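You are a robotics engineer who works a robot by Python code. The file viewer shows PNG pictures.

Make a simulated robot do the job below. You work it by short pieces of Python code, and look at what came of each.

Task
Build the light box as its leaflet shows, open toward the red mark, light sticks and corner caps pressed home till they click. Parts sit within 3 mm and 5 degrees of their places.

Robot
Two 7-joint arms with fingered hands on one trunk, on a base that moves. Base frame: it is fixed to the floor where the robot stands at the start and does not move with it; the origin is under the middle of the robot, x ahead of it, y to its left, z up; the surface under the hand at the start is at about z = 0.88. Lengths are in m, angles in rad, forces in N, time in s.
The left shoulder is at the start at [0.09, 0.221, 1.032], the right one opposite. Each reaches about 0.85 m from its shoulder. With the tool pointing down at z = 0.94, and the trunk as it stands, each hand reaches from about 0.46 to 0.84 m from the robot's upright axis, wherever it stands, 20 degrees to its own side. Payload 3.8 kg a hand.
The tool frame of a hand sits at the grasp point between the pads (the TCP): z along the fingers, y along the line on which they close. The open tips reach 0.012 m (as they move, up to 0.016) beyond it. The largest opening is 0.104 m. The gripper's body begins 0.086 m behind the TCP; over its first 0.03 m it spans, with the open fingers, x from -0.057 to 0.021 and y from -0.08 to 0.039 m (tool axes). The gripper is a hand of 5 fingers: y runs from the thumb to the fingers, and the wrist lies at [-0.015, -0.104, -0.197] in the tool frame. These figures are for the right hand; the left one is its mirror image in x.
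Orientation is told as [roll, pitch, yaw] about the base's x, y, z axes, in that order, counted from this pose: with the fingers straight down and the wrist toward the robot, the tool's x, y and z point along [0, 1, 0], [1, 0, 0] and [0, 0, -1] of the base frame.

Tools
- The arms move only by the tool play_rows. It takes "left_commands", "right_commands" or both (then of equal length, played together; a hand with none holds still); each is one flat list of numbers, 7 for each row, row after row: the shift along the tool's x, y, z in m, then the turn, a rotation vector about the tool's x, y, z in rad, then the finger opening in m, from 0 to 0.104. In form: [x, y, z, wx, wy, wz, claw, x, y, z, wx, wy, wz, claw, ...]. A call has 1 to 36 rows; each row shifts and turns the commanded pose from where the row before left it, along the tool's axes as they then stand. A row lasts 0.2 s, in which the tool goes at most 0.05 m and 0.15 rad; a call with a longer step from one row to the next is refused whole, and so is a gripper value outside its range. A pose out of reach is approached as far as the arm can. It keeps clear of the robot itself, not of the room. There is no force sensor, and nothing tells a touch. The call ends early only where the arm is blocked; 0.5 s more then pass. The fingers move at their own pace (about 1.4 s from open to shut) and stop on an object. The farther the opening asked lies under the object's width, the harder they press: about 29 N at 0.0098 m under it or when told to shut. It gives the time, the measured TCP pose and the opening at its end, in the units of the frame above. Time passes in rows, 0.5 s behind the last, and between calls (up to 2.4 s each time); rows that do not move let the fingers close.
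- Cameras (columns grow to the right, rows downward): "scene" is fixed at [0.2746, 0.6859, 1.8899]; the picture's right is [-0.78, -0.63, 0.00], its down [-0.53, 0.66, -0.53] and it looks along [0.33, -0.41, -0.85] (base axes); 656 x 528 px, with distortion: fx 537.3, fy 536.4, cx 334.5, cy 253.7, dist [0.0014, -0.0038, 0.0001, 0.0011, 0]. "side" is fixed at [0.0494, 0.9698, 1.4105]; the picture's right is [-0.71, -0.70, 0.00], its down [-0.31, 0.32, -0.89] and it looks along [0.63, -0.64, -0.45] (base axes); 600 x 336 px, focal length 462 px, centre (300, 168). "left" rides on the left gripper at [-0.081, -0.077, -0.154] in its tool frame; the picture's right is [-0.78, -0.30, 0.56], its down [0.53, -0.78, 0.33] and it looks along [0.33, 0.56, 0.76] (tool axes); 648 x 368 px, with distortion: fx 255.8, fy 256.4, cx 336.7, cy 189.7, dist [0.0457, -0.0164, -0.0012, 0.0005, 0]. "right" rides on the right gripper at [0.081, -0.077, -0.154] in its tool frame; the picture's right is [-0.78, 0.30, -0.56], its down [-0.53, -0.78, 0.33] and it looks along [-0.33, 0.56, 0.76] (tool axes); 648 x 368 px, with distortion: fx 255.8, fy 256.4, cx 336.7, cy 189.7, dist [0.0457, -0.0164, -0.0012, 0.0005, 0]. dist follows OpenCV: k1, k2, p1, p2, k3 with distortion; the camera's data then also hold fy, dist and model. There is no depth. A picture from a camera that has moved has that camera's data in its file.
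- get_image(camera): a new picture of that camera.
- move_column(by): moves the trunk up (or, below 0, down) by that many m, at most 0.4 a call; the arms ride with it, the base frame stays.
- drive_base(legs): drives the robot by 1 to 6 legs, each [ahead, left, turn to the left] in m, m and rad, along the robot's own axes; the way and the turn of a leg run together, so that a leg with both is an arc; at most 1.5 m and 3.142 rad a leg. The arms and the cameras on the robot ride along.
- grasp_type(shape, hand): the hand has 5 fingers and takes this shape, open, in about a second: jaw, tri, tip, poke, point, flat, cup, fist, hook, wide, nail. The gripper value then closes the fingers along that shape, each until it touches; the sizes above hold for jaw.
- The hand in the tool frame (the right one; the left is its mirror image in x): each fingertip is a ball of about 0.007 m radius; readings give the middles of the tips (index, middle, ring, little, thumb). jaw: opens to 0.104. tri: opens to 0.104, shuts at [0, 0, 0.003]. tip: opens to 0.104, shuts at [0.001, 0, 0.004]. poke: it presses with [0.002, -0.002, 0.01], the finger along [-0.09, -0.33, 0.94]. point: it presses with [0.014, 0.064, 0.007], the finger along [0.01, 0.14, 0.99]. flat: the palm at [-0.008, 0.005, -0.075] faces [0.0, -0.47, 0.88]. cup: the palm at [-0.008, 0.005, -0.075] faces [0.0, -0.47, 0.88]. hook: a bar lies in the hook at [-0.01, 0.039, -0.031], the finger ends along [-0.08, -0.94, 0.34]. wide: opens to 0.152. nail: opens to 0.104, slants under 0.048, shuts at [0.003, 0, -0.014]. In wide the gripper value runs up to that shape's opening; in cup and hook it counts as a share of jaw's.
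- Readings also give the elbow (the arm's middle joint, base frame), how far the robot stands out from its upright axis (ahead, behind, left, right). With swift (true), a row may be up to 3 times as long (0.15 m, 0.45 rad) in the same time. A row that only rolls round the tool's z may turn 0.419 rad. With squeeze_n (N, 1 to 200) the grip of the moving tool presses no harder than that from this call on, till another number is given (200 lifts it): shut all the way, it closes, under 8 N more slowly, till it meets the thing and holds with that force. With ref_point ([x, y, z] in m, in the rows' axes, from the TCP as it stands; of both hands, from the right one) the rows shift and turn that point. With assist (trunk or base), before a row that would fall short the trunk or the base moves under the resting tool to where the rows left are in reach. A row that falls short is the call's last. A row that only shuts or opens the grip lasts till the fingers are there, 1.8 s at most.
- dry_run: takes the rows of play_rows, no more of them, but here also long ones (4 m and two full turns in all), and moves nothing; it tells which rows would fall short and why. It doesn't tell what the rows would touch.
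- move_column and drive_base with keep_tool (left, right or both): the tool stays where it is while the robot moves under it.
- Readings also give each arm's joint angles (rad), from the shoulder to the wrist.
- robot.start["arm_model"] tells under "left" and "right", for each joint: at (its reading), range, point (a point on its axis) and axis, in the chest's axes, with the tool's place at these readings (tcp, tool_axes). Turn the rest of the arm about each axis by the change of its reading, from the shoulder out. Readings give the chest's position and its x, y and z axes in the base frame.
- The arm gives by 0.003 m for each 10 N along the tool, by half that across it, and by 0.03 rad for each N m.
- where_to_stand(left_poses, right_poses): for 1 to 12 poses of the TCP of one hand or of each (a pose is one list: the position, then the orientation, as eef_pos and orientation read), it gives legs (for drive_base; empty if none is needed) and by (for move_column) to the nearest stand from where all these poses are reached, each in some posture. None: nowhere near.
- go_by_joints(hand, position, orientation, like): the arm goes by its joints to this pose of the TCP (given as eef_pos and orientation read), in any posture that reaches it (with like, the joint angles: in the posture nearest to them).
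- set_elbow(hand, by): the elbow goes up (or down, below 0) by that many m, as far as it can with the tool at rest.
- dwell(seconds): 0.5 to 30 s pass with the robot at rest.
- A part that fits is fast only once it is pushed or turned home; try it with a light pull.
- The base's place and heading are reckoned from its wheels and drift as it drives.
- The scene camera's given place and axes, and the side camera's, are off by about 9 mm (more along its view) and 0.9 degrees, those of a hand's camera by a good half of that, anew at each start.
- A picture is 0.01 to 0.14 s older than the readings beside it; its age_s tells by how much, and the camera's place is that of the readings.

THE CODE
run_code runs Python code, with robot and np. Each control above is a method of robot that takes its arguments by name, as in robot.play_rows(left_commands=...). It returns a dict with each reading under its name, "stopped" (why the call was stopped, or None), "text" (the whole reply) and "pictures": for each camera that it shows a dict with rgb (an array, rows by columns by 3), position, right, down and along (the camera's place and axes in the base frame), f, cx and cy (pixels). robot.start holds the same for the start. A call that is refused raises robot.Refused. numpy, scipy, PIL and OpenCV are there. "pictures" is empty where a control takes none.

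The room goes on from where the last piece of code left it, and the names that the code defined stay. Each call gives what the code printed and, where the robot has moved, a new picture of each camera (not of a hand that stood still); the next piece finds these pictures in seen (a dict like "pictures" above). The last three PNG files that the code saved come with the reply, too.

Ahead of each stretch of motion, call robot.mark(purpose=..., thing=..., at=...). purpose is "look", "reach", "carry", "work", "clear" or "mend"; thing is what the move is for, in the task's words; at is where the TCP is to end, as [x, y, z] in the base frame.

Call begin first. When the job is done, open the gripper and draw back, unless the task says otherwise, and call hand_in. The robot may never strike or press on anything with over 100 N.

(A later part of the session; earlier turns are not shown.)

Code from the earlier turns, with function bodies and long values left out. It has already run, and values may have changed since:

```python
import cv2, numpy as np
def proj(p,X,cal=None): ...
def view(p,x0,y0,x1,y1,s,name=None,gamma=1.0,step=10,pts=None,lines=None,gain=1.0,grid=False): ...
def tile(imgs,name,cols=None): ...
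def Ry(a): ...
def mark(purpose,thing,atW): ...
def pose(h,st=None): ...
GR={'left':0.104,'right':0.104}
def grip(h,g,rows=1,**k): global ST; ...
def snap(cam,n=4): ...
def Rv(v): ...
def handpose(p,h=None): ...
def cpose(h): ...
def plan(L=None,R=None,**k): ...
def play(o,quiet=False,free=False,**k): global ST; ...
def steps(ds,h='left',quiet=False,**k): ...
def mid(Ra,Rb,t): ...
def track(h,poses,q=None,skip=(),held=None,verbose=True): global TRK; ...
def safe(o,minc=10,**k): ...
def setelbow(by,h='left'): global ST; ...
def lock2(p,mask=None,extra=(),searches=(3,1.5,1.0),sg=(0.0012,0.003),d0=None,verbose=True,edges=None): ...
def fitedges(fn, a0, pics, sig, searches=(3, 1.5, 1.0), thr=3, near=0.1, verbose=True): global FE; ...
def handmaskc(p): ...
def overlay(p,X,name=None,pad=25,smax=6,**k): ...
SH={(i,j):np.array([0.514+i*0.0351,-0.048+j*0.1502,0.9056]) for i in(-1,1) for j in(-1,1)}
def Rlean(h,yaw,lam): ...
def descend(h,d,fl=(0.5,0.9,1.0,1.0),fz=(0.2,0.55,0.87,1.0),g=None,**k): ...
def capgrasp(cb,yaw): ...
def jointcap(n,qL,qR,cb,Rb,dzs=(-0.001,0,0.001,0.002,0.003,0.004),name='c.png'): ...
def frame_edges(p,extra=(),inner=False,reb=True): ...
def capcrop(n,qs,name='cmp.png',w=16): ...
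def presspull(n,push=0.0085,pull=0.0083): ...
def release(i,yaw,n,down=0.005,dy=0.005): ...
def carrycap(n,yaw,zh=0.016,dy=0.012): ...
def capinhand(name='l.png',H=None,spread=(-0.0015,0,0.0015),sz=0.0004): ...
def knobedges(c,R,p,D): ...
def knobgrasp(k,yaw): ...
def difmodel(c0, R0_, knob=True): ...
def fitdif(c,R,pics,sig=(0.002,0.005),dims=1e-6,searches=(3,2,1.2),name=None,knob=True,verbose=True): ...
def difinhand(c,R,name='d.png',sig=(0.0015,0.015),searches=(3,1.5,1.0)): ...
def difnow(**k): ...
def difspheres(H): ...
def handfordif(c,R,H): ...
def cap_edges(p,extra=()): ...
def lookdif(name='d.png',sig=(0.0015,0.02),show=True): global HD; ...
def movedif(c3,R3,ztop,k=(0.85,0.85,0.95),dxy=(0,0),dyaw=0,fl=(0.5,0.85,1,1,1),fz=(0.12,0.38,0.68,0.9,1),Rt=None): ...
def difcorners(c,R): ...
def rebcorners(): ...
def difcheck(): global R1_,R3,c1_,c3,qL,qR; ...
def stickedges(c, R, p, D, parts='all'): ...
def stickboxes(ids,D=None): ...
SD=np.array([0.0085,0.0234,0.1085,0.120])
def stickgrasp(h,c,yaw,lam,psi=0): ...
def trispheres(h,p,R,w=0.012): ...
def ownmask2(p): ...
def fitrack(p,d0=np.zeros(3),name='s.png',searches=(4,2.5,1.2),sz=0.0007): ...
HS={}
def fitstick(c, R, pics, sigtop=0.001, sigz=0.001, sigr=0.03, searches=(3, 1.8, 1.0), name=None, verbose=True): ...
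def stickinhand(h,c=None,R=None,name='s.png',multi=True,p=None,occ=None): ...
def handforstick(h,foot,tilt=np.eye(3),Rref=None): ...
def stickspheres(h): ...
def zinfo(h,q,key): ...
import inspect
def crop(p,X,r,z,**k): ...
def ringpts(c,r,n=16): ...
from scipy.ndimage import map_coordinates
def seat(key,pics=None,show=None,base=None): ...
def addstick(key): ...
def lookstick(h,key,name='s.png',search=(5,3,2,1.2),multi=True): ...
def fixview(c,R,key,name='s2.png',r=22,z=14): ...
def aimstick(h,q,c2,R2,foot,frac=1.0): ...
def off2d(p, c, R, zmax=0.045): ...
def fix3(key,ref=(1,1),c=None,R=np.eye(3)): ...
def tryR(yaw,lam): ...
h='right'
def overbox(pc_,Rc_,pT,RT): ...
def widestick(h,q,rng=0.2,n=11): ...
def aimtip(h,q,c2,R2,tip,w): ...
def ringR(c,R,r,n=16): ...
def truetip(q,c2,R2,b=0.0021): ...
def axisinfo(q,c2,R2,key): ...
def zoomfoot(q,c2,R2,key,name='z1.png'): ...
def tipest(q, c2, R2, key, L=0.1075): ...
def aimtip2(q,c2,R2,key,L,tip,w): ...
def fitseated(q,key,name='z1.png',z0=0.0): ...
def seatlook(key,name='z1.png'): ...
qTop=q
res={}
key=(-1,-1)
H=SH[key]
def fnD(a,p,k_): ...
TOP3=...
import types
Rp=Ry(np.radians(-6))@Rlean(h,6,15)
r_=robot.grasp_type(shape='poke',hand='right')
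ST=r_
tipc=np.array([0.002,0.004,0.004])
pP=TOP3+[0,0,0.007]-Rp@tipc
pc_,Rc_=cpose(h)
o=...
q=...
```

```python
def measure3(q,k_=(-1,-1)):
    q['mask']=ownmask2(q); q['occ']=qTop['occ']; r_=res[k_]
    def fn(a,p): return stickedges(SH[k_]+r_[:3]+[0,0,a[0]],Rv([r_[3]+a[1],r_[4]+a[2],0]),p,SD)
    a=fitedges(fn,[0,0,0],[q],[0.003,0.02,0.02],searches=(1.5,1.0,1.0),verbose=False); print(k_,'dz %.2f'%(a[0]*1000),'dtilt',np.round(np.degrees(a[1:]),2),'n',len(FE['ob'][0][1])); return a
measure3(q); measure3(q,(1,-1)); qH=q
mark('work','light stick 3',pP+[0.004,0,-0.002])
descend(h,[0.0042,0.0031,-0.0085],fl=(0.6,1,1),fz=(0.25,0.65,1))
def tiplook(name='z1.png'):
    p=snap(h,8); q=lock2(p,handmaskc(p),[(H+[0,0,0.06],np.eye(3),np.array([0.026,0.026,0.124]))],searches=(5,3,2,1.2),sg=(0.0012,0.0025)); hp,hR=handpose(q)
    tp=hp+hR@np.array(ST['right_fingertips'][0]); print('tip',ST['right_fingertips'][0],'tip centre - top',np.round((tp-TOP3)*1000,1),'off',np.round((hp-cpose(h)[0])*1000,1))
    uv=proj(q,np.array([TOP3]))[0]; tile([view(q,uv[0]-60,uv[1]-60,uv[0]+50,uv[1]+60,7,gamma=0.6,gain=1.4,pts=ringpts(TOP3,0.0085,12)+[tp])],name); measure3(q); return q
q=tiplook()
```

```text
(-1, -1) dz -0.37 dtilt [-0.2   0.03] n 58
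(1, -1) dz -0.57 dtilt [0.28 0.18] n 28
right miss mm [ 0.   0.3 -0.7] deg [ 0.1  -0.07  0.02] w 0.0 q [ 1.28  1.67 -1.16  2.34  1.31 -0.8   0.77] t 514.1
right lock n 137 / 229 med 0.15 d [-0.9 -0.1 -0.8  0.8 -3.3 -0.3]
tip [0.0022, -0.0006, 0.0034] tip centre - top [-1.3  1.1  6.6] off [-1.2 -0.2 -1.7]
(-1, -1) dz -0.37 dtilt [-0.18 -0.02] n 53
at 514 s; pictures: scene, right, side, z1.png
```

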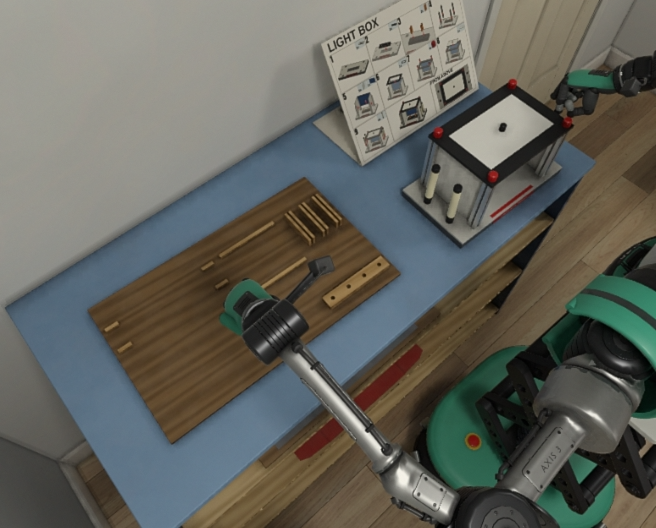

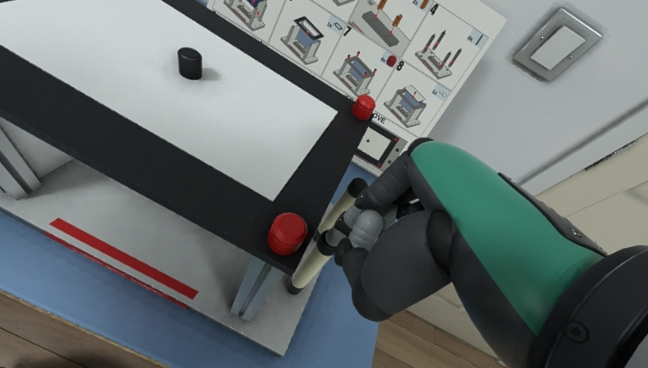

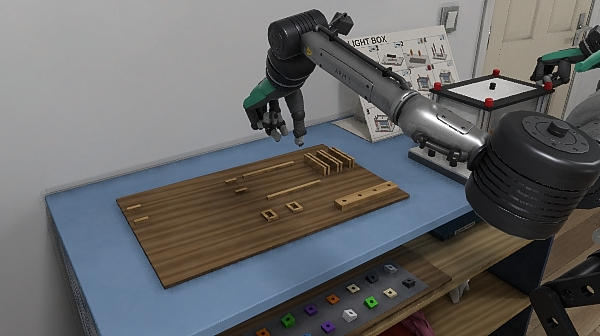

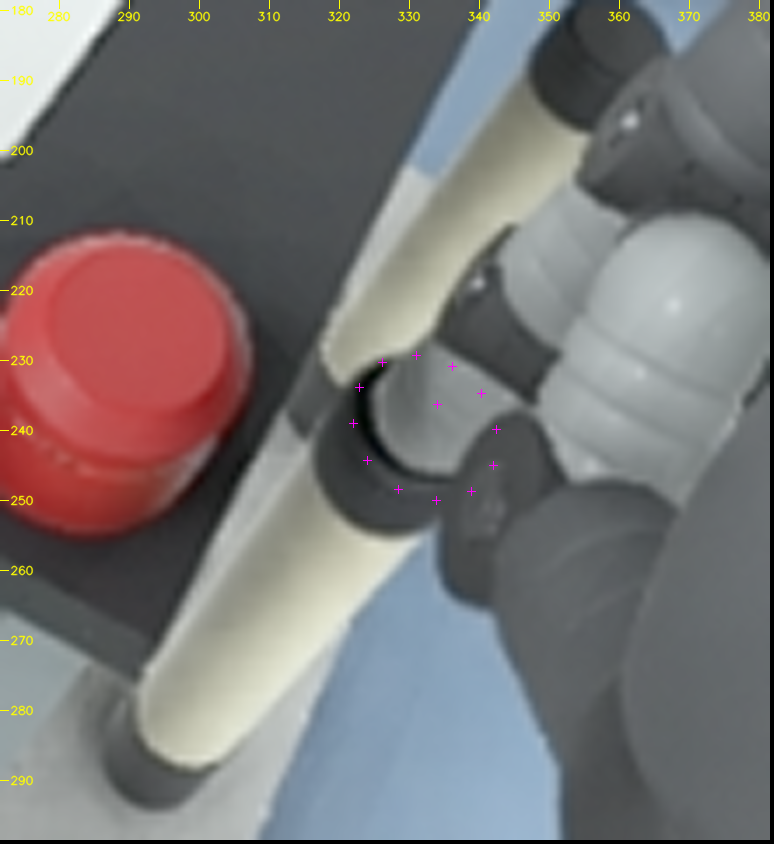

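```python
steps([(0.0006,-0.0004,-0.003),(0.0003,0,-0.003),(0,0,-0.0025),(0,0,-0.002),(0,0,0)],h)
q=tiplook()
```

```text
steps read [ 1.7 -0.4 -1.3] off [0.9 0.3 8.5] [ 0.08 -0.93  0.  ] w 0.0
right lock n 132 / 229 med 0.17 d [-1.3 -1.7 -0.4  2.  -3.2 -1.9]
tip [0.0031, -0.0013, 0.0022] tip centre - top [-0.5  1.   6. ] off [-0.4 -0.4  6.8]
(-1, -1) dz -1.06 dtilt [0.   0.43] n 53
at 515 s; pictures: scene, side, z1.png
```

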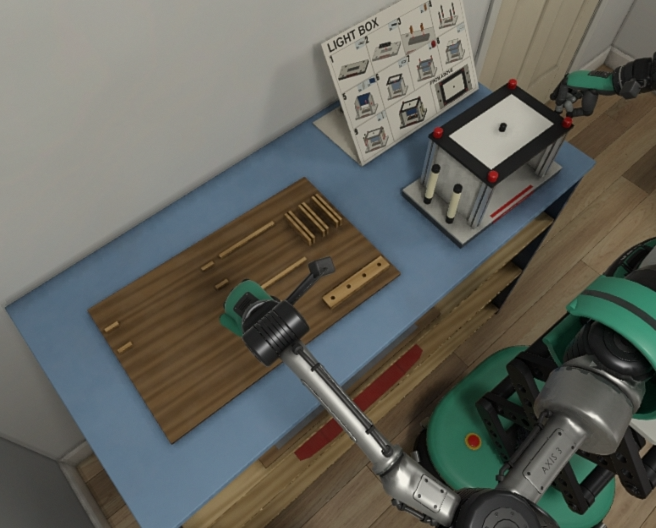

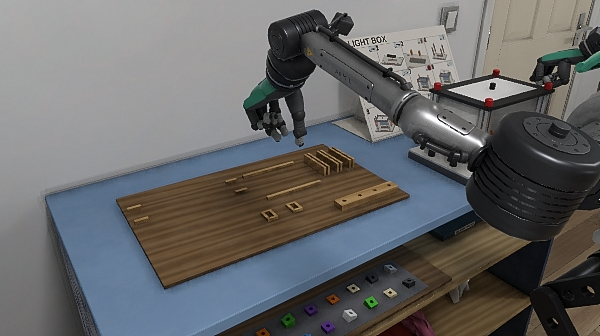

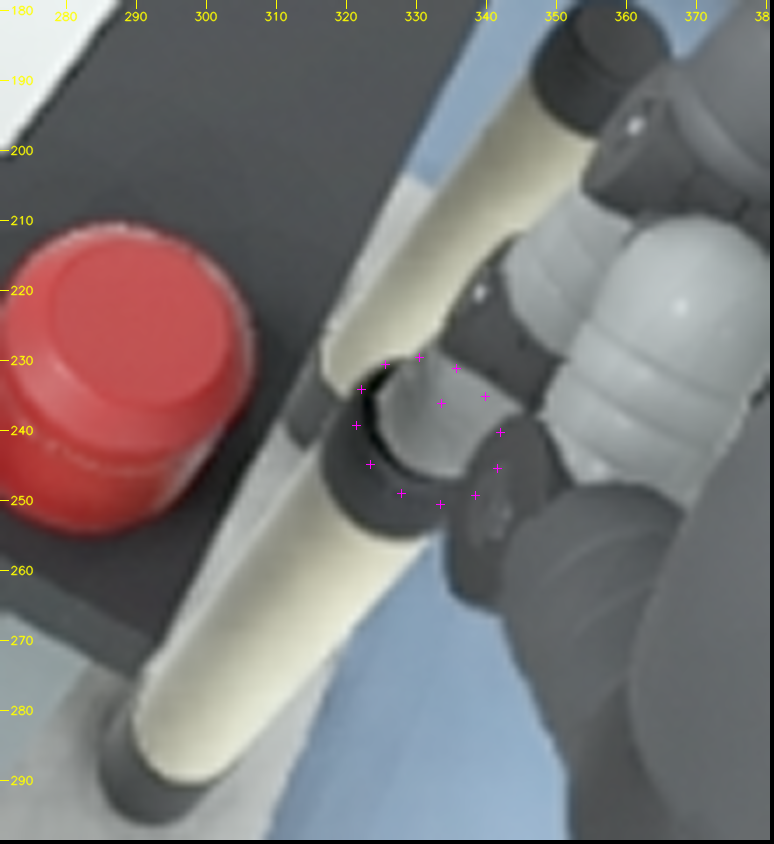

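```python
mark('clear','light stick 3',cpose(h)[0]+[-0.003,-0.004,0.021])
steps([(0,0,0.004),(0,0,0.006),(-0.001,-0.001,0.006),(-0.003,-0.002,0.004)],h)
q=tiplook(); measure3(q,(1,-1))
```

```text
steps read [-6.6 -2.9 12. ] off [-1.8  0.4  0.5] [ 0.11 -0.18  0.08] w 0.0
right lock n 140 / 229 med 0.13 d [-1.5 -0.8 -1.2 -0.8 -3.9 -0.9]
tip [0.0023, 0.0012, 0.0028] tip centre - top [-2.9 -2.1 18. ] off [-1.4 -0.1 -0.7]
(-1, -1) dz -0.54 dtilt [0.3  1.23] n 59
(1, -1) dz 0.03 dtilt [ 0.28 -0.14] n 30
at 516 s; pictures: scene, right, side, z1.png
```

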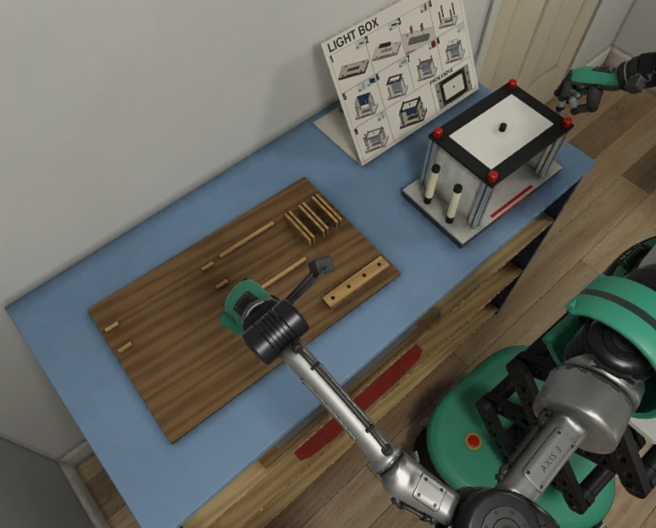

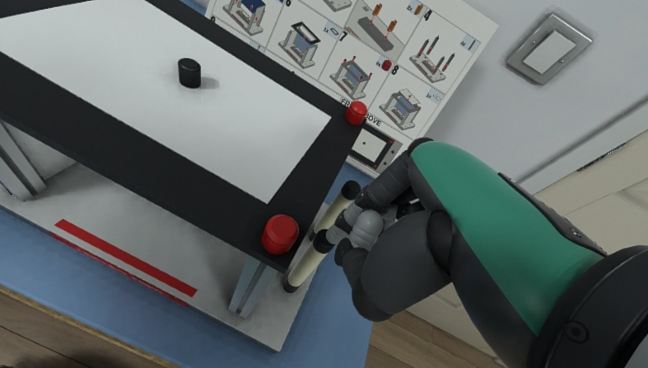

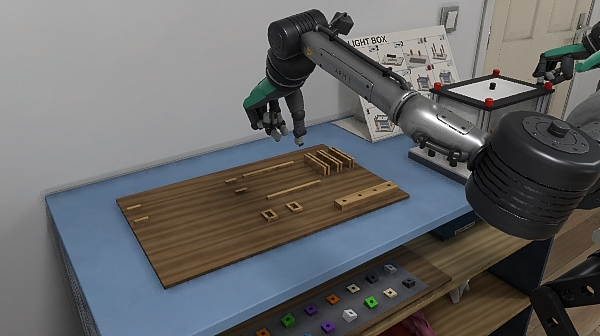

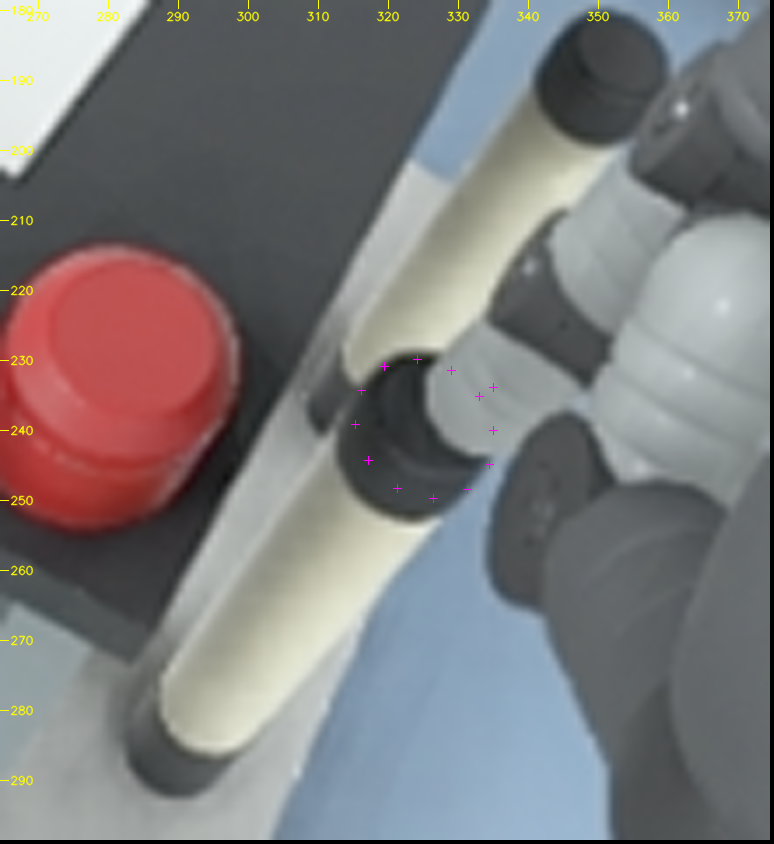

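```python
a_=measure3(q); r_=res[key]; R3=Rv([r_[3]+a_[1],r_[4]+a_[2],0]); C3=H+r_[:3]+[0,0,a_[0]]; print('tilt now',np.degrees(R3[:2,2]))
Rg=Rlean(h,6,15); g3=C3+R3[:,2]*0.103; pg=g3-Rg@[0,-0.0005,0.0035]
pU=pg+[0,-0.03,0.062]
o=plan(R=[(pU,Rg,0)]); print(np.round([a[0] for a in o[h]],3).tolist(), pg)
mark('reach','light stick 3',pg)
if safe(o,6):
    play(o,free=True)
    ST=robot.grasp_type(shape='tri',hand='right'); GR[h]=float(ST['right_grip_width']); print(ST['stopped'],ST['right_grip_width'],ST['right_fingertips'])
    track(h,[(pg,Rg,0.032),(pg,Rg,0.01)],skip=('S-1-1',))
```

```text
(-1, -1) dz -0.54 dtilt [0.3  1.23] n 59
tilt now [0.9432 1.2143]
[[0.481, -0.226, 1.074]] [ 0.4813 -0.1961  1.0125]
right n 1 bad [] margin 0.32 end q [ 1.34  1.63 -1.06  2.2   1.57 -1.01  0.59] elbow [ 0.09 -0.46  1.21] zmin 1.21 clear [(34, 'fr1', 10, 0)]
dry 1 rows: every row is in reach
right miss mm [-0.6 -0.6 -0.9] deg [ 0.02  0.12 -0.13] w 0.0 q [ 1.34  1.64 -1.05  2.2   1.58 -1.01  0.59] t 517.2
None 0.0965 [[0.0083, 0.0544, 0.0045], [-0.0093, 0.057, 0.0044], [-0.0248, -0.0069, -0.0552], [-0.0366, -0.0083, -0.0601], [0.0005, -0.0554, 0.003]]
right n 2 bad [] margin 0.25 end q [ 1.24  1.59 -1.15  2.26  1.35 -0.88  0.75] elbow [ 0.11 -0.46  1.2 ] zmin 1.20 clear [(6, 'fr1', 8, 0), (7, 'fr1', 8, 1)]
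at 518 s; pictures: scene, right, side
```

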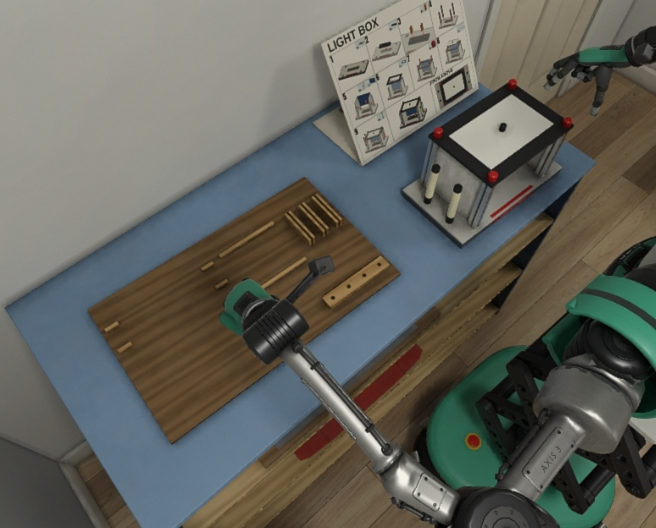

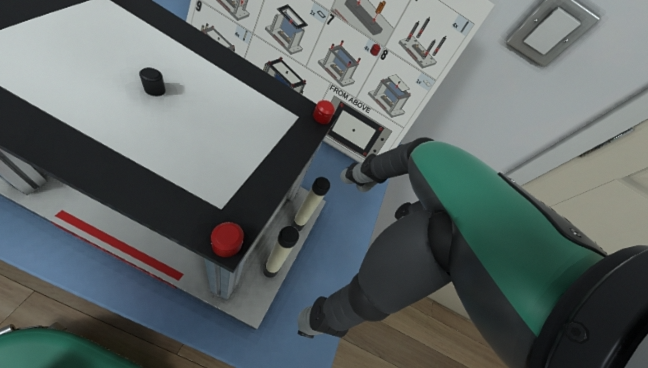

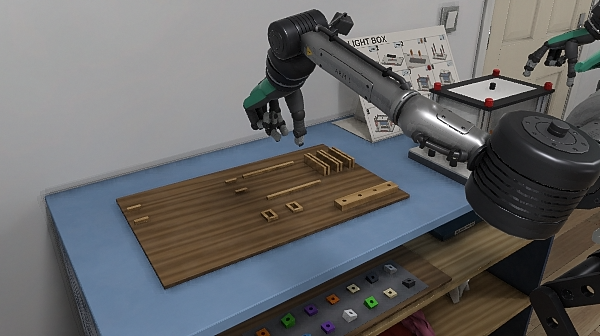

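```python
p=snap(h,10); q=lock2(p,handmaskc(p),[],searches=(5,3,2,1.2),sg=(0.0015,0.003)); measure3(q); measure3(q,(1,-1))
pc_,Rc_=cpose(h); pHv=pg+[0.0012,-0.003,0.034]
o={h:[(pc_+(pHv-pc_)*t,Rg,0.032) for t in(0.1,0.3,0.55,0.8,1)]}
if safe({h:[(a,b,0.08 if i<2 else 0.05) for i,(a,b,c) in enumerate(o[h])]},6):
    play(o,free=True)
    p=snap(h,8); q=lock2(p,handmaskc(p),[(H+[0,0,0.06],np.eye(3),np.array([0.026,0.026,0.124]))],searches=(5,3,2,1.2),sg=(0.0012,0.0025)); a_=measure3(q); hp,hR=handpose(q)
    R3=Rv([r_[3]+a_[1],r_[4]+a_[2],0]); g3=H+r_[:3]+[0,0,a_[0]]+R3[:,2]*0.103; pg=g3-hR@[0,-0.0005,0.0035]; d=pg-hp; print(np.round(d*1000,1),ST['right_grip_width'])
    if ST['right_grip_width']<0.036 and np.linalg.norm(d[:2])<0.008:
        descend(h,d)
        p=snap(h,8); q=lock2(p,handmaskc(p),[(H+[0,0,0.06],np.eye(3),np.array([0.026,0.026,0.124]))],searches=(5,3,2,1.2),sg=(0.0012,0.0025)); a_=measure3(q); hp,hR=handpose(q)
        print('grip pt in tool',np.round((g3-hp)@hR*1000,1),'off',np.round((hp-cpose(h)[0])*1000,1),np.round((pose(h)[0]-cpose(h)[0])*1000,1))
```

```text
right lock n 161 / 232 med 0.13 d [-1.1 -0.4 -1.   0.7  0.2 -1.9]
(-1, -1) dz -1.48 dtilt [0.48 1.31] n 64
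(1, -1) dz -0.16 dtilt [ 0.07 -0.05] n 61
right n 5 bad [] margin 0.26 end q [ 1.3   1.58 -1.09  2.25  1.44 -0.96  0.71] elbow [ 0.11 -0.46  1.2 ] zmin 1.20 clear [(6, 'fr1', 10, 4), (9, 'fr1', 10, 3), (15, 'fr1', 10, 2)]
dry 5 rows: every row is in reach
right miss mm [ 0.5  1.6 -1.9] deg [-0.09  0.11 -0.14] w 33.2 q [ 1.29  1.58 -1.09  2.25  1.44 -0.96  0.72] t 519.9
right lock n 129 / 212 med 0.12 d [-1.9 -0.2  0.6  0.8 -3.6 -0.4]
(-1, -1) dz 0.69 dtilt [-0.06  0.25] n 50
[ -1.3   2.2 -30.9] 0.0332
right miss mm [-0.4 -0.7 -1.6] deg [-0.07  0.08 -0.1 ] w 31.0 q [ 1.23  1.59 -1.13  2.26  1.36 -0.89  0.74] t 521.1
right lock n 118 / 220 med 0.15 d [-0.9 -0.6 -0.3 -1.5 -3.8 -0.9]
(-1, -1) dz -1.02 dtilt [0.39 1.34] n 39
grip pt in tool [ 1.  -0.6  3.6] off [-1.6  0.  -1.6] [-0.4 -0.7 -1.6]
at 521 s; pictures: scene, right, side
```

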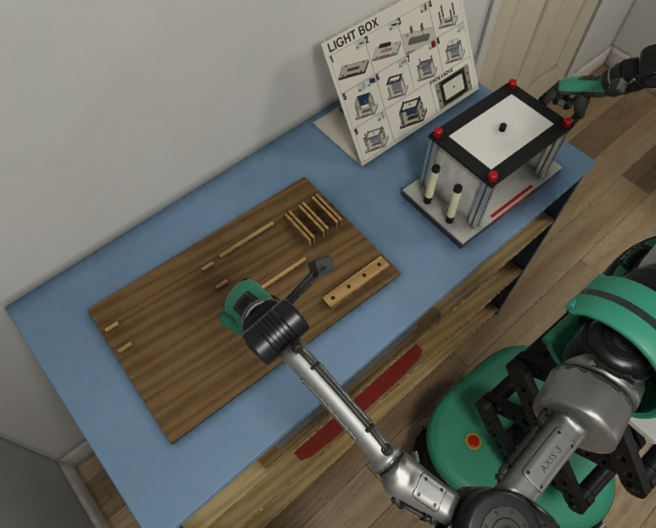

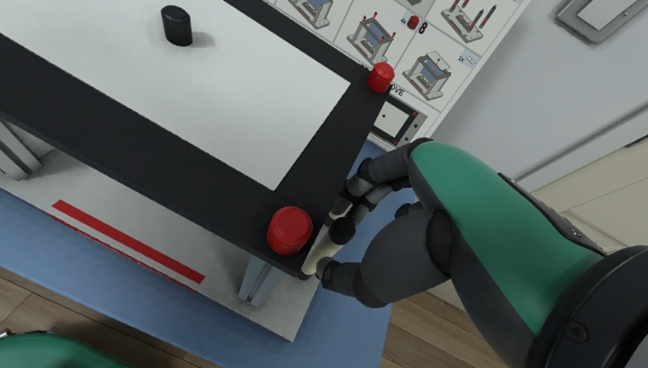

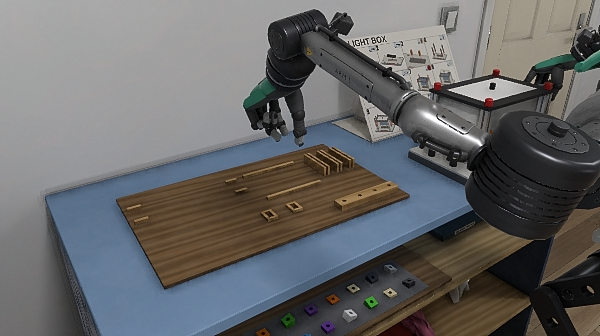

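```python
mark('work','light stick 3',cpose(h)[0]+[0,0,0.002])
grip(h,0,squeeze_n=12)
def holdlook():
    p=snap(h,10); q=lock2(p,handmaskc(p),[(H+[0,0,0.06],np.eye(3),np.array([0.026,0.026,0.124]))],searches=(5,3,2,1.2),sg=(0.0012,0.0025)); q['mask']=ownmask2(q); q['occ']=qTop['occ']
    fitseated(q,key); zinfo(h,q,key); print(np.round(np.array(ST['right_fingertips'])[[0,1,4]]*1000,1).tolist()); return q
qa=holdlook()
steps([(0,0,0.002),(0,0,0.002),(0,0,0)],h)
qb=holdlook()
```

```text
grip 0.0092 [[0.0094, 0.01, 0.0041], [-0.0092, 0.0109, 0.0044], [-0.025, -0.0075, -0.0621], [-0.0357, -0.0078, -0.0681], [0.0013, -0.0129, 0.0029]] None
right lock n 118 / 220 med 0.17 d [-1.  -0.6 -0.4 -1.3 -4.2 -0.7]
fit [-1.   0.4 71.8] sd [0.5 1.7 4. ] n [24] med [0.17]
foot height -1.0 tilt [ 4.1 -0. ]
hand z over hole 107.3 cmd 109.5 reading 107.4
[[9.4, 10.0, 4.1], [-9.2, 10.9, 4.4], [1.3, -12.9, 2.9]]
steps read [1.8 0.7 2. ] off [ 1.   0.4 -4.1] [-0.14  0.19 -0.16] w 0.0089
right lock n 119 / 218 med 0.14 d [-1.5 -0.5 -1.   0.6 -1.6 -2.8]
fit [ 0.7 -1.1 36.6] sd [0.5 1.6 3.2] n [33] med [0.24]
foot height 0.7 tilt [2.1 0.1]
hand z over hole 109.6 cmd 113.5 reading 109.4
[[9.4, 10.0, 4.1], [-9.2, 10.9, 4.4], [-0.2, -13.7, 2.3]]
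at 524 s; pictures: scene, right, side, z1.png
```

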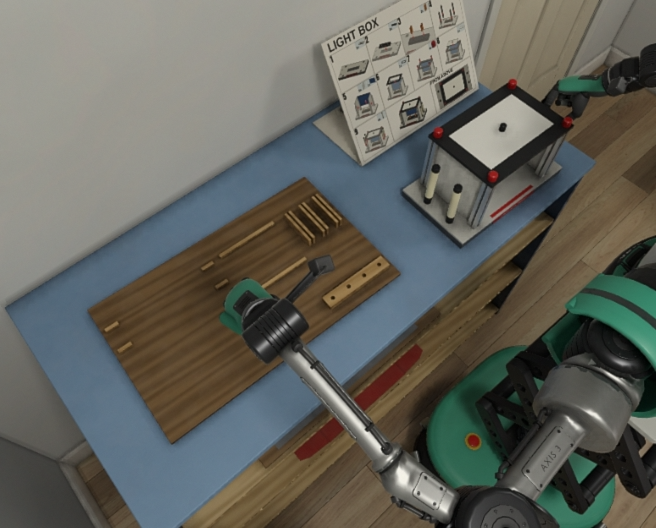

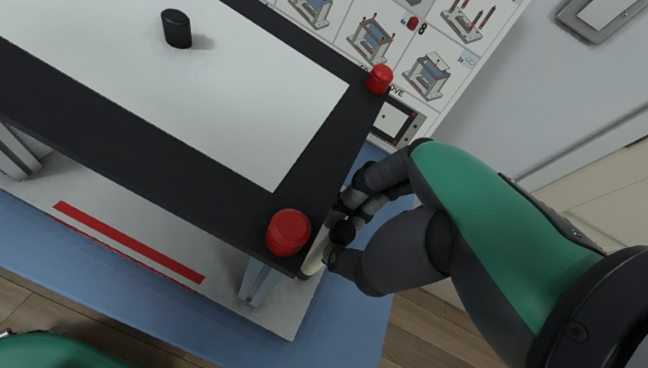

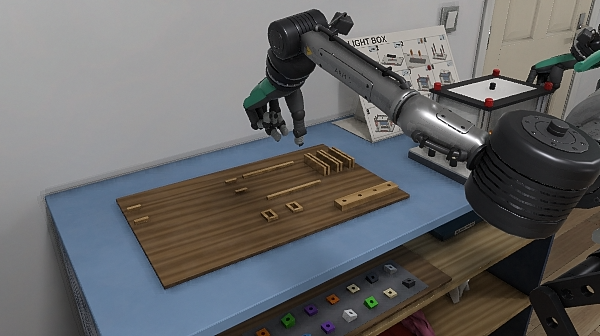

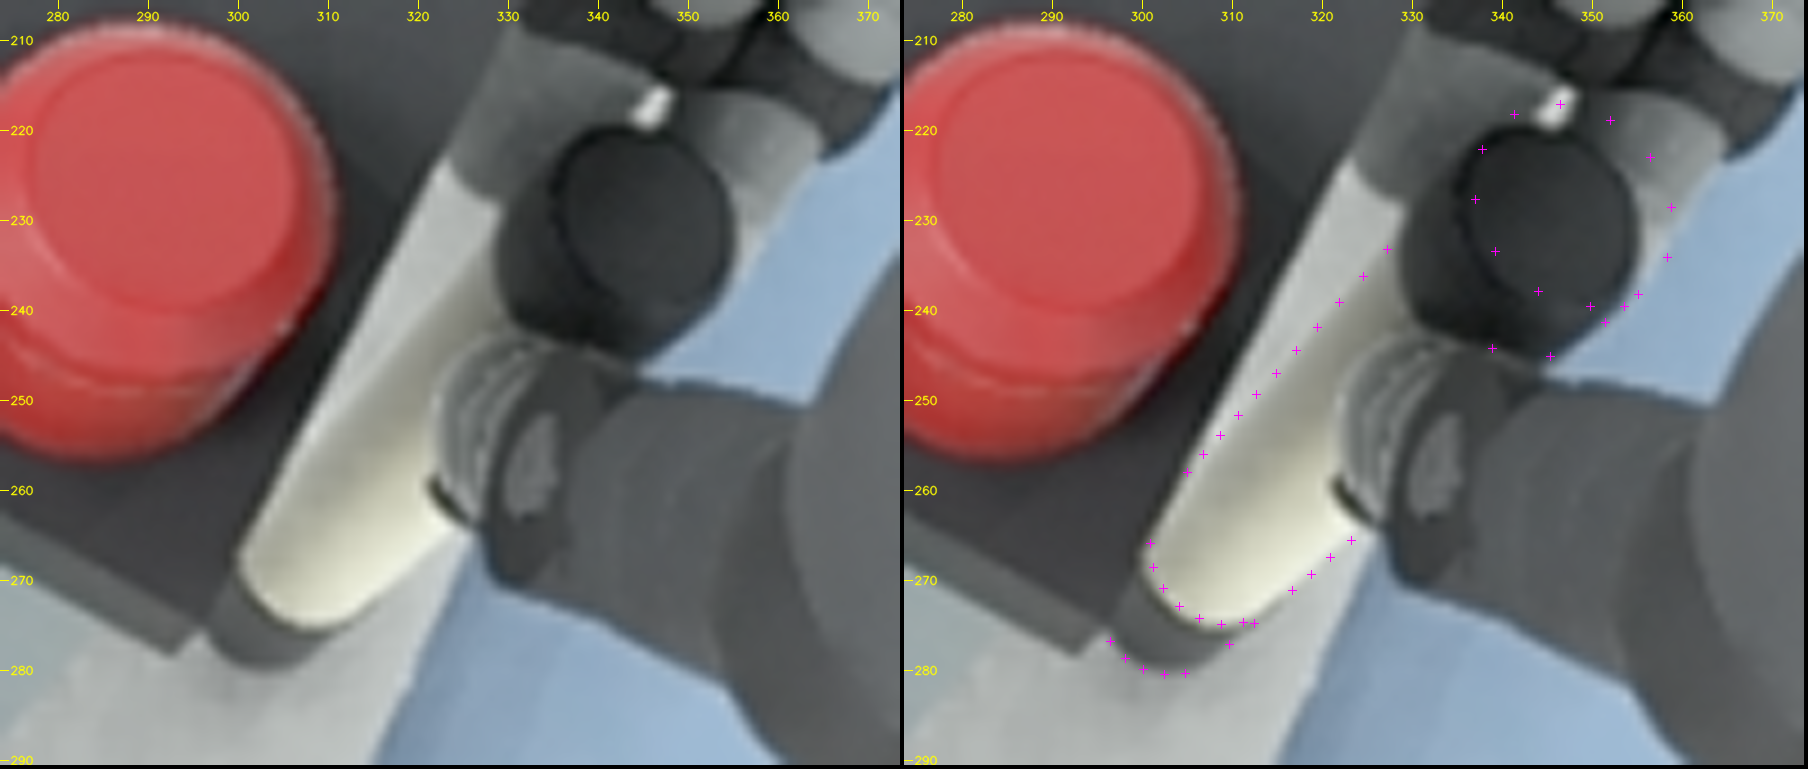

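```python
import cv2
def shift(pa,pb,x0,y0,x1,y1):
    A=np.asarray(pa['rgb'],np.float32).mean(2); B=np.asarray(pb['rgb'],np.float32).mean(2)
    ys,xs=np.mgrid[y0:y1,x0:x1]; T=A[y0:y1,x0:x1]; best=None
    from scipy.optimize import least_squares
    def f(a):
        W=map_coordinates(B,[ys+a[1],xs+a[0]],order=3); W=(W-W.mean())/W.std(); return (W-(T-T.mean())/T.std()).ravel()
    return least_squares(f,[0,0]).x
for nm,box,X in(('cap',(327,216,358,243),C3+R3[:,2]*0.113),('collar',(302,268,316,284),C3+R3[:,2]*0.015)):
    s=shift(qa,qb,*box); pr_=proj(qb,np.array([X]))[0]-proj(qa,np.array([X]))[0]; up=proj(qb,np.array([X+[0,0,0.001]]))[0]-proj(qb,np.array([X]))[0]
    print(nm,'seen',np.round(s,2),'if fixed',np.round(pr_,2),'per mm up',np.round(up,2),'per mm x',np.round(proj(qb,np.array([X+[0.001,0,0]]))[0]-proj(qb,np.array([X]))[0],2),'per mm y',np.round(proj(qb,np.array([X+[0,0.001,0]]))[0]-proj(qb,np.array([X]))[0],2))
print(np.round((handpose(qb)[0]-handpose(qa)[0])*1000,2))
for q_ in(qa,qb): measure3(q_)
tile([view(q_,280,205,370,295,9,gamma=0.6,gain=1.5,pts=ringpts(H,0.0085,12)) for q_ in(qa,qb)],'z2.png')
```

```text
cap seen [-0.04  0.48] if fixed [-2.13  1.49] per mm up [ 0.5  -0.48] per mm x [ 0.51 -1.13] per mm y [-1.19 -0.7 ]
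collar seen [-0.52  0.42] if fixed [-1.28  0.72] per mm up [ 0.25 -0.23] per mm x [ 0.44 -0.88] per mm y [-0.85 -0.48]
[ 0.63 -0.53  2.33]
(-1, -1) dz -1.42 dtilt [0.65 0.4 ] n 26
(-1, -1) dz 1.25 dtilt [ 0.16 -0.5 ] n 24
at 524 s; pictures: z2.png
```

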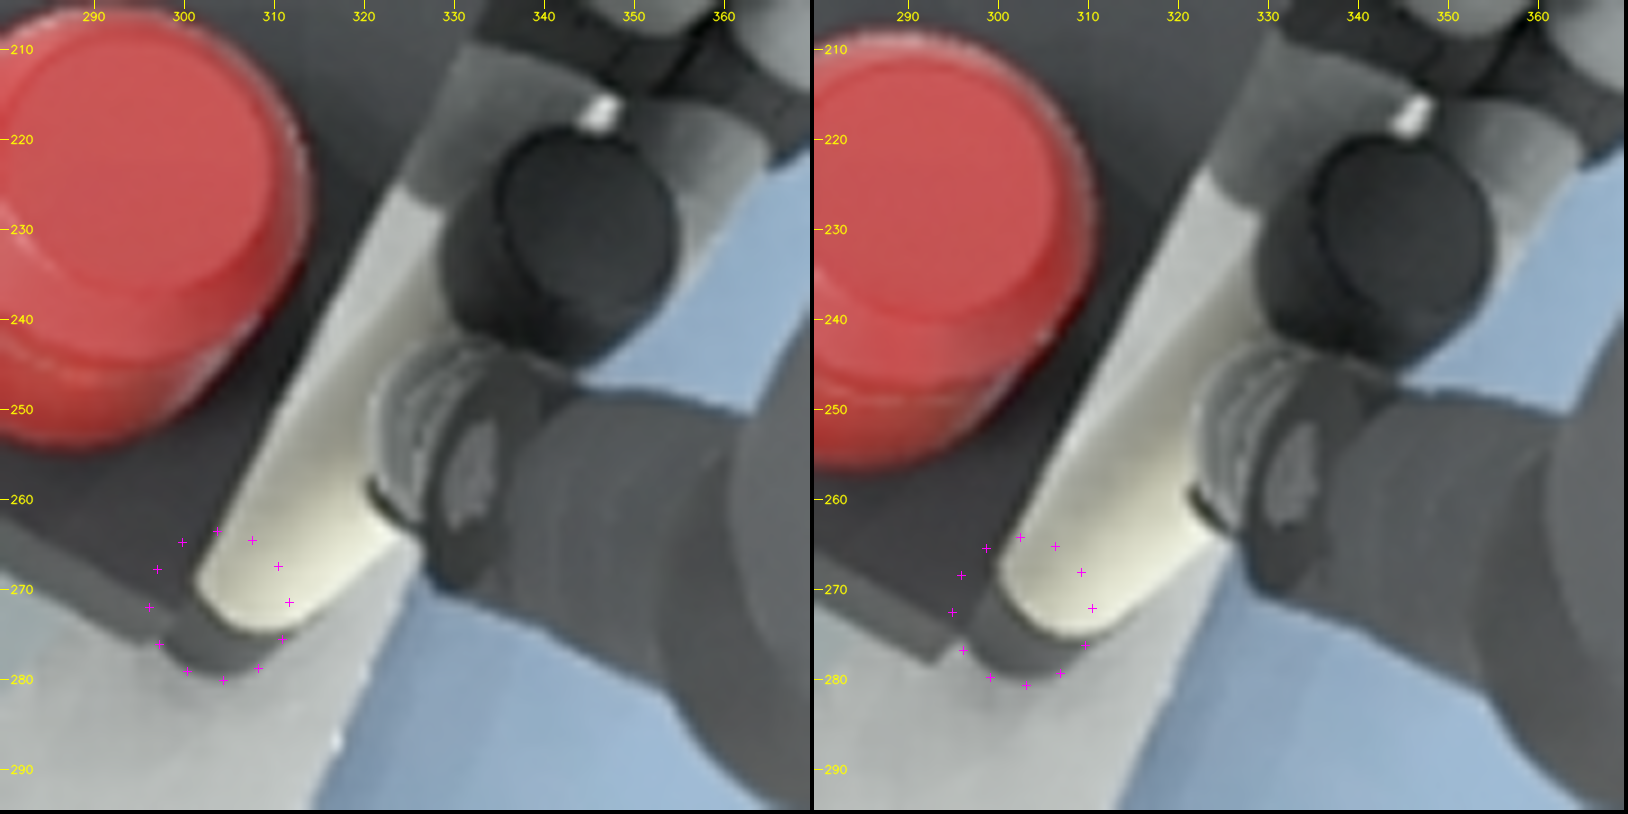

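```python
steps([(0,0,0.002),(0,0,0)],h)
qc=holdlook()
def cmp(qa,qb):
    for nm,box,X in(('cap',(327,216,358,243),C3+R3[:,2]*0.113),('collar',(302,268,316,284),C3+R3[:,2]*0.015)):
        s=shift(qa,qb,*box); pr_=proj(qb,np.array([X]))[0]-proj(qa,np.array([X]))[0]; print(nm,'seen',np.round(s,2),'if fixed',np.round(pr_,2))
    print('hand moved',np.round((handpose(qb)[0]-handpose(qa)[0])*1000,2))
cmp(qb,qc); measure3(qc)
```

```text
steps read [-1.9 -0.3  6.4] off [-0.9  0.1  0.3] [-0.1  -0.15 -0.05] w 0.0092
right lock n 121 / 218 med 0.13 d [-0.9 -0.3 -0.8 -0.1 -4.   0.6]
fit [  9.3 -38.  -16.4] sd [0.5 1.8 3.5] n [28] med [0.22]
foot height 9.3 tilt [-0.9  2.2]
hand z over hole 115.6 cmd 115.5 reading 115.8
[[9.4, 10.0, 4.1], [-9.2, 10.9, 4.4], [0.9, -13.0, 2.7]]
cap seen [-0.08 -0.42] if fixed [-2.48  2.32]
collar seen [ 0.13 -0.31] if fixed [-1.34  1.34]
hand moved [-0.49  0.13  5.92]
(-1, -1) dz 2.78 dtilt [ 0.37 -0.45] n 24
at 525 s; pictures: scene, right, side, z1.png
```

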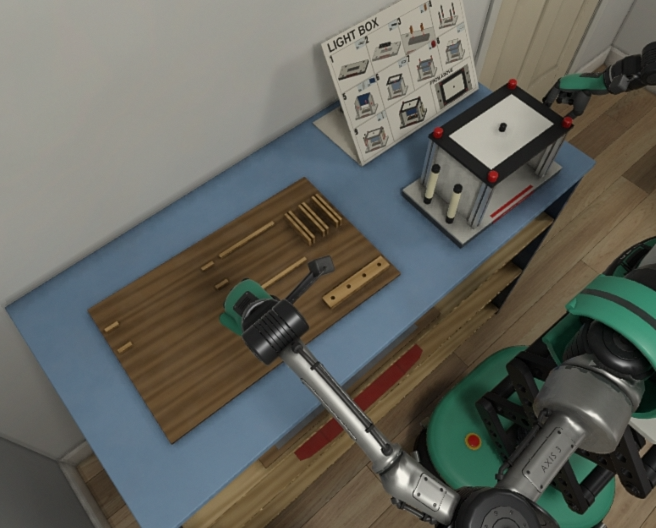

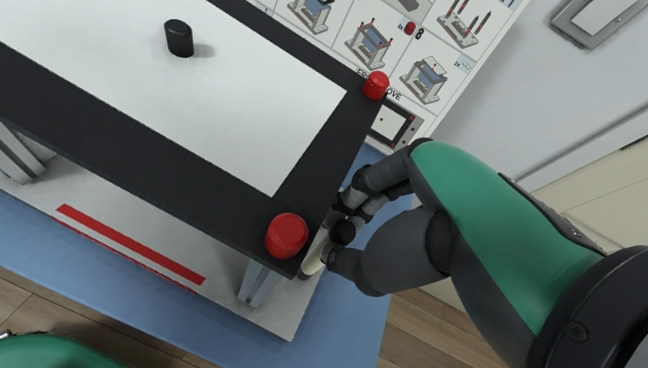

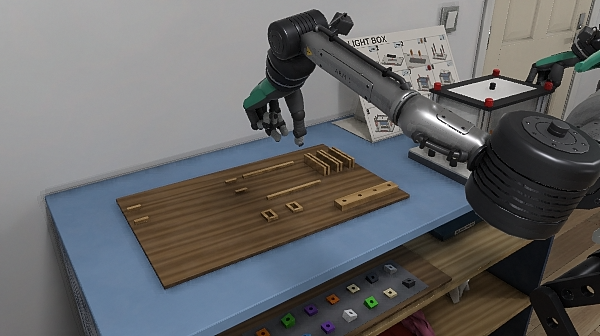

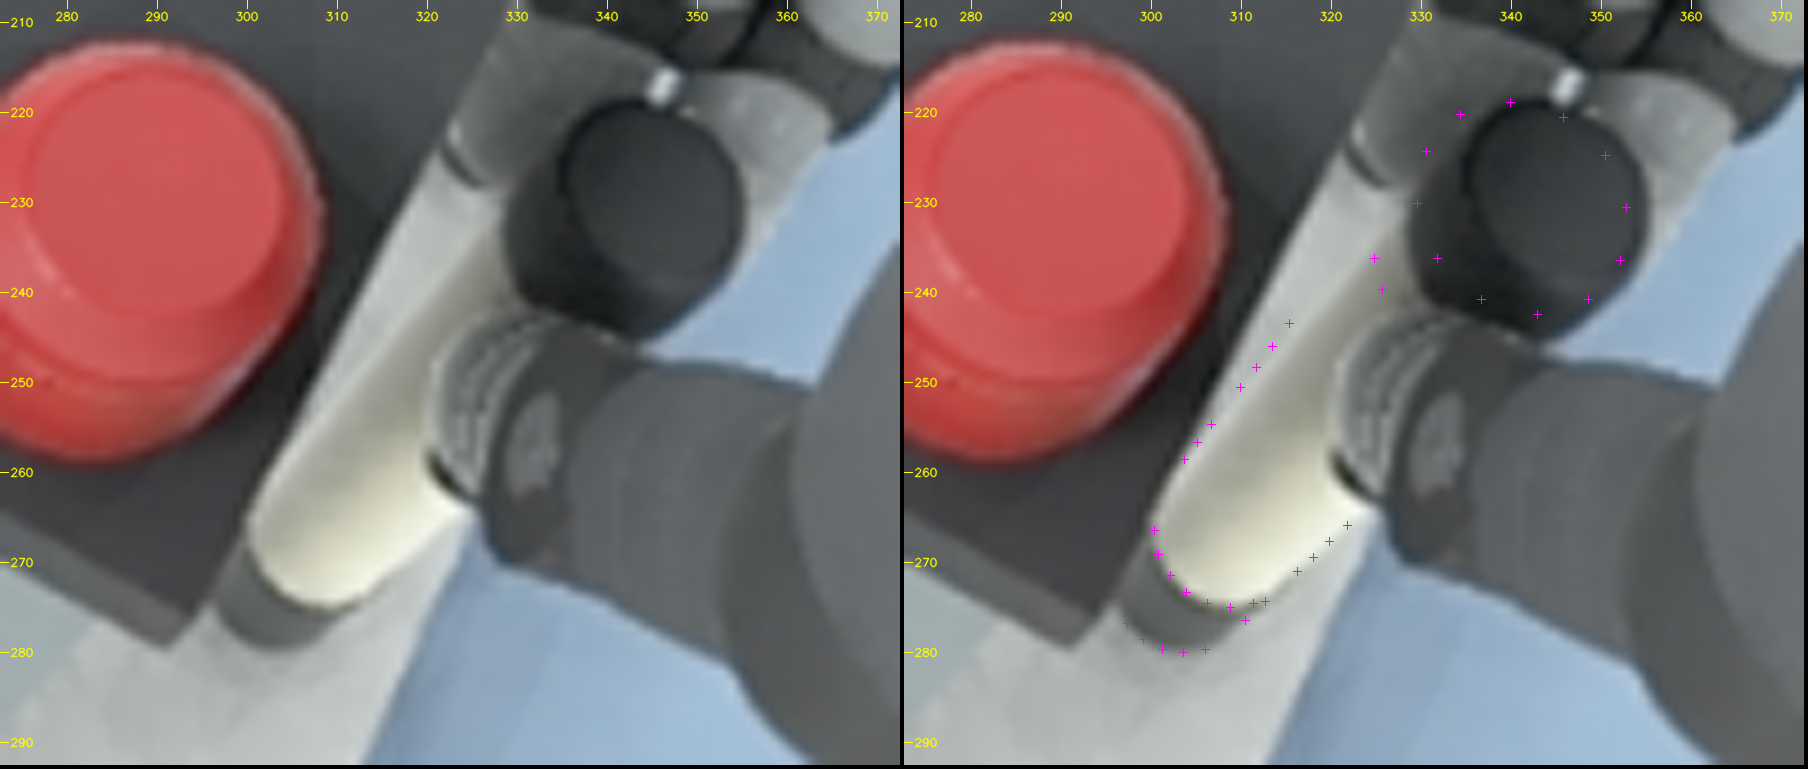

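```python
L3=0.1073
hp,hR=handpose(qc); g_=hp+hR@[0,0.001,0.004]; f_=H+[0,0,hp[2]-H[2]-L3]; z=(g_-f_)/np.linalg.norm(g_-f_); print('tilt by geometry',np.degrees(z[:2]))
Rn=Rv(np.cross([0,0,1],z)); HS[h]=((f_-0.003*z-hp)@hR,hR.T@Rn)
c2,R2,_=stickinhand(h,p=qc,name='z2.png',multi=False,occ=qTop['occ']); axisinfo(qc,c2,R2,key); tipest(qc,c2,R2,key,L3); HSc=HS[h]
mark('mend','light stick 3',cpose(h)[0]+[0,0,0.008])
steps([(0,0,0.004),(0,0,0.004)],h)
q,c2,R2=lookstick(h,key,multi=False); axisinfo(q,c2,R2,key); tipest(q,c2,R2,key,L3); zoomfoot(q,c2,R2,key); cmp(qc,q)
```

```text
tilt by geometry [0.9239 1.5614]
fit [ 480.7 -197.1 1016.2    0.9    0.5] sd [0.4 0.2 0.8 2.2 3.1] n [33] med [0.22]
stick foot [ 480.1 -198.   910.2] tilt xy [0.34 0.45] grip pt in tool [-2.   0.9  4.6] foot in tool [-29.7  -3.1 106.8] [[9.4, 10.0, 4.1], [-9.2, 10.9, 4.4], [0.9, -13.0, 2.7]]
axis miss 0.56 mm (dir [-0.33 -0.94  0.01]), foot height if centred 7.6
bias 3.8 foot [0.  0.7 8.3] tip [-0.   0.6 -2.2] tilt [0.3 0.5] hand [  0.7   1.7 115.6] off [-1.7  0.   0. ]
steps read [ 0.1 -0.1  7.2] off [-0.8 -0.  -0.5] [-0.13  0.08 -0.1 ] w 0.0091
right lock n 123 / 217 med 0.12 d [-1.7 -0.5 -1.2  0.6 -2.9 -0.2]
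fit [ 480.9 -197.5 1022.1    2.4    1.3] sd [0.4 0.2 0.8 2.4 3. ] n [32] med [0.2]
stick foot [ 478.4 -194.3  916.2] tilt xy [ 1.39 -1.7 ] grip pt in tool [-2.3  1.4  5.6] foot in tool [-26.2  -3.9 108.7] [[9.4, 10.0, 4.1], [-9.2, 10.9, 4.4], [0.9, -13.0, 2.7]]
TIP - hole [-0.83  4.24 -1.43] foot - hole [-0.54  3.88 10.56]
axis miss 3.58 mm (dir [-0.38 -0.93 -0.02]), foot height if centred 4.2
bias 4.9 foot [-2.   4.4 15.2] tip [-2.2  4.7  4.7] tilt [ 1.4 -1.7] hand [  0.4   1.4 122.4] off [-2.  -0.2 -1.1]
cap seen [0.18 0.12] if fixed [-3.37  2.61]
collar seen [-3.32 -0.65] if fixed [-1.58  0.99]
hand moved [-0.23 -0.29  6.84]
at 526 s; pictures: scene, right, side, z2.png, s.png, z1.png
```

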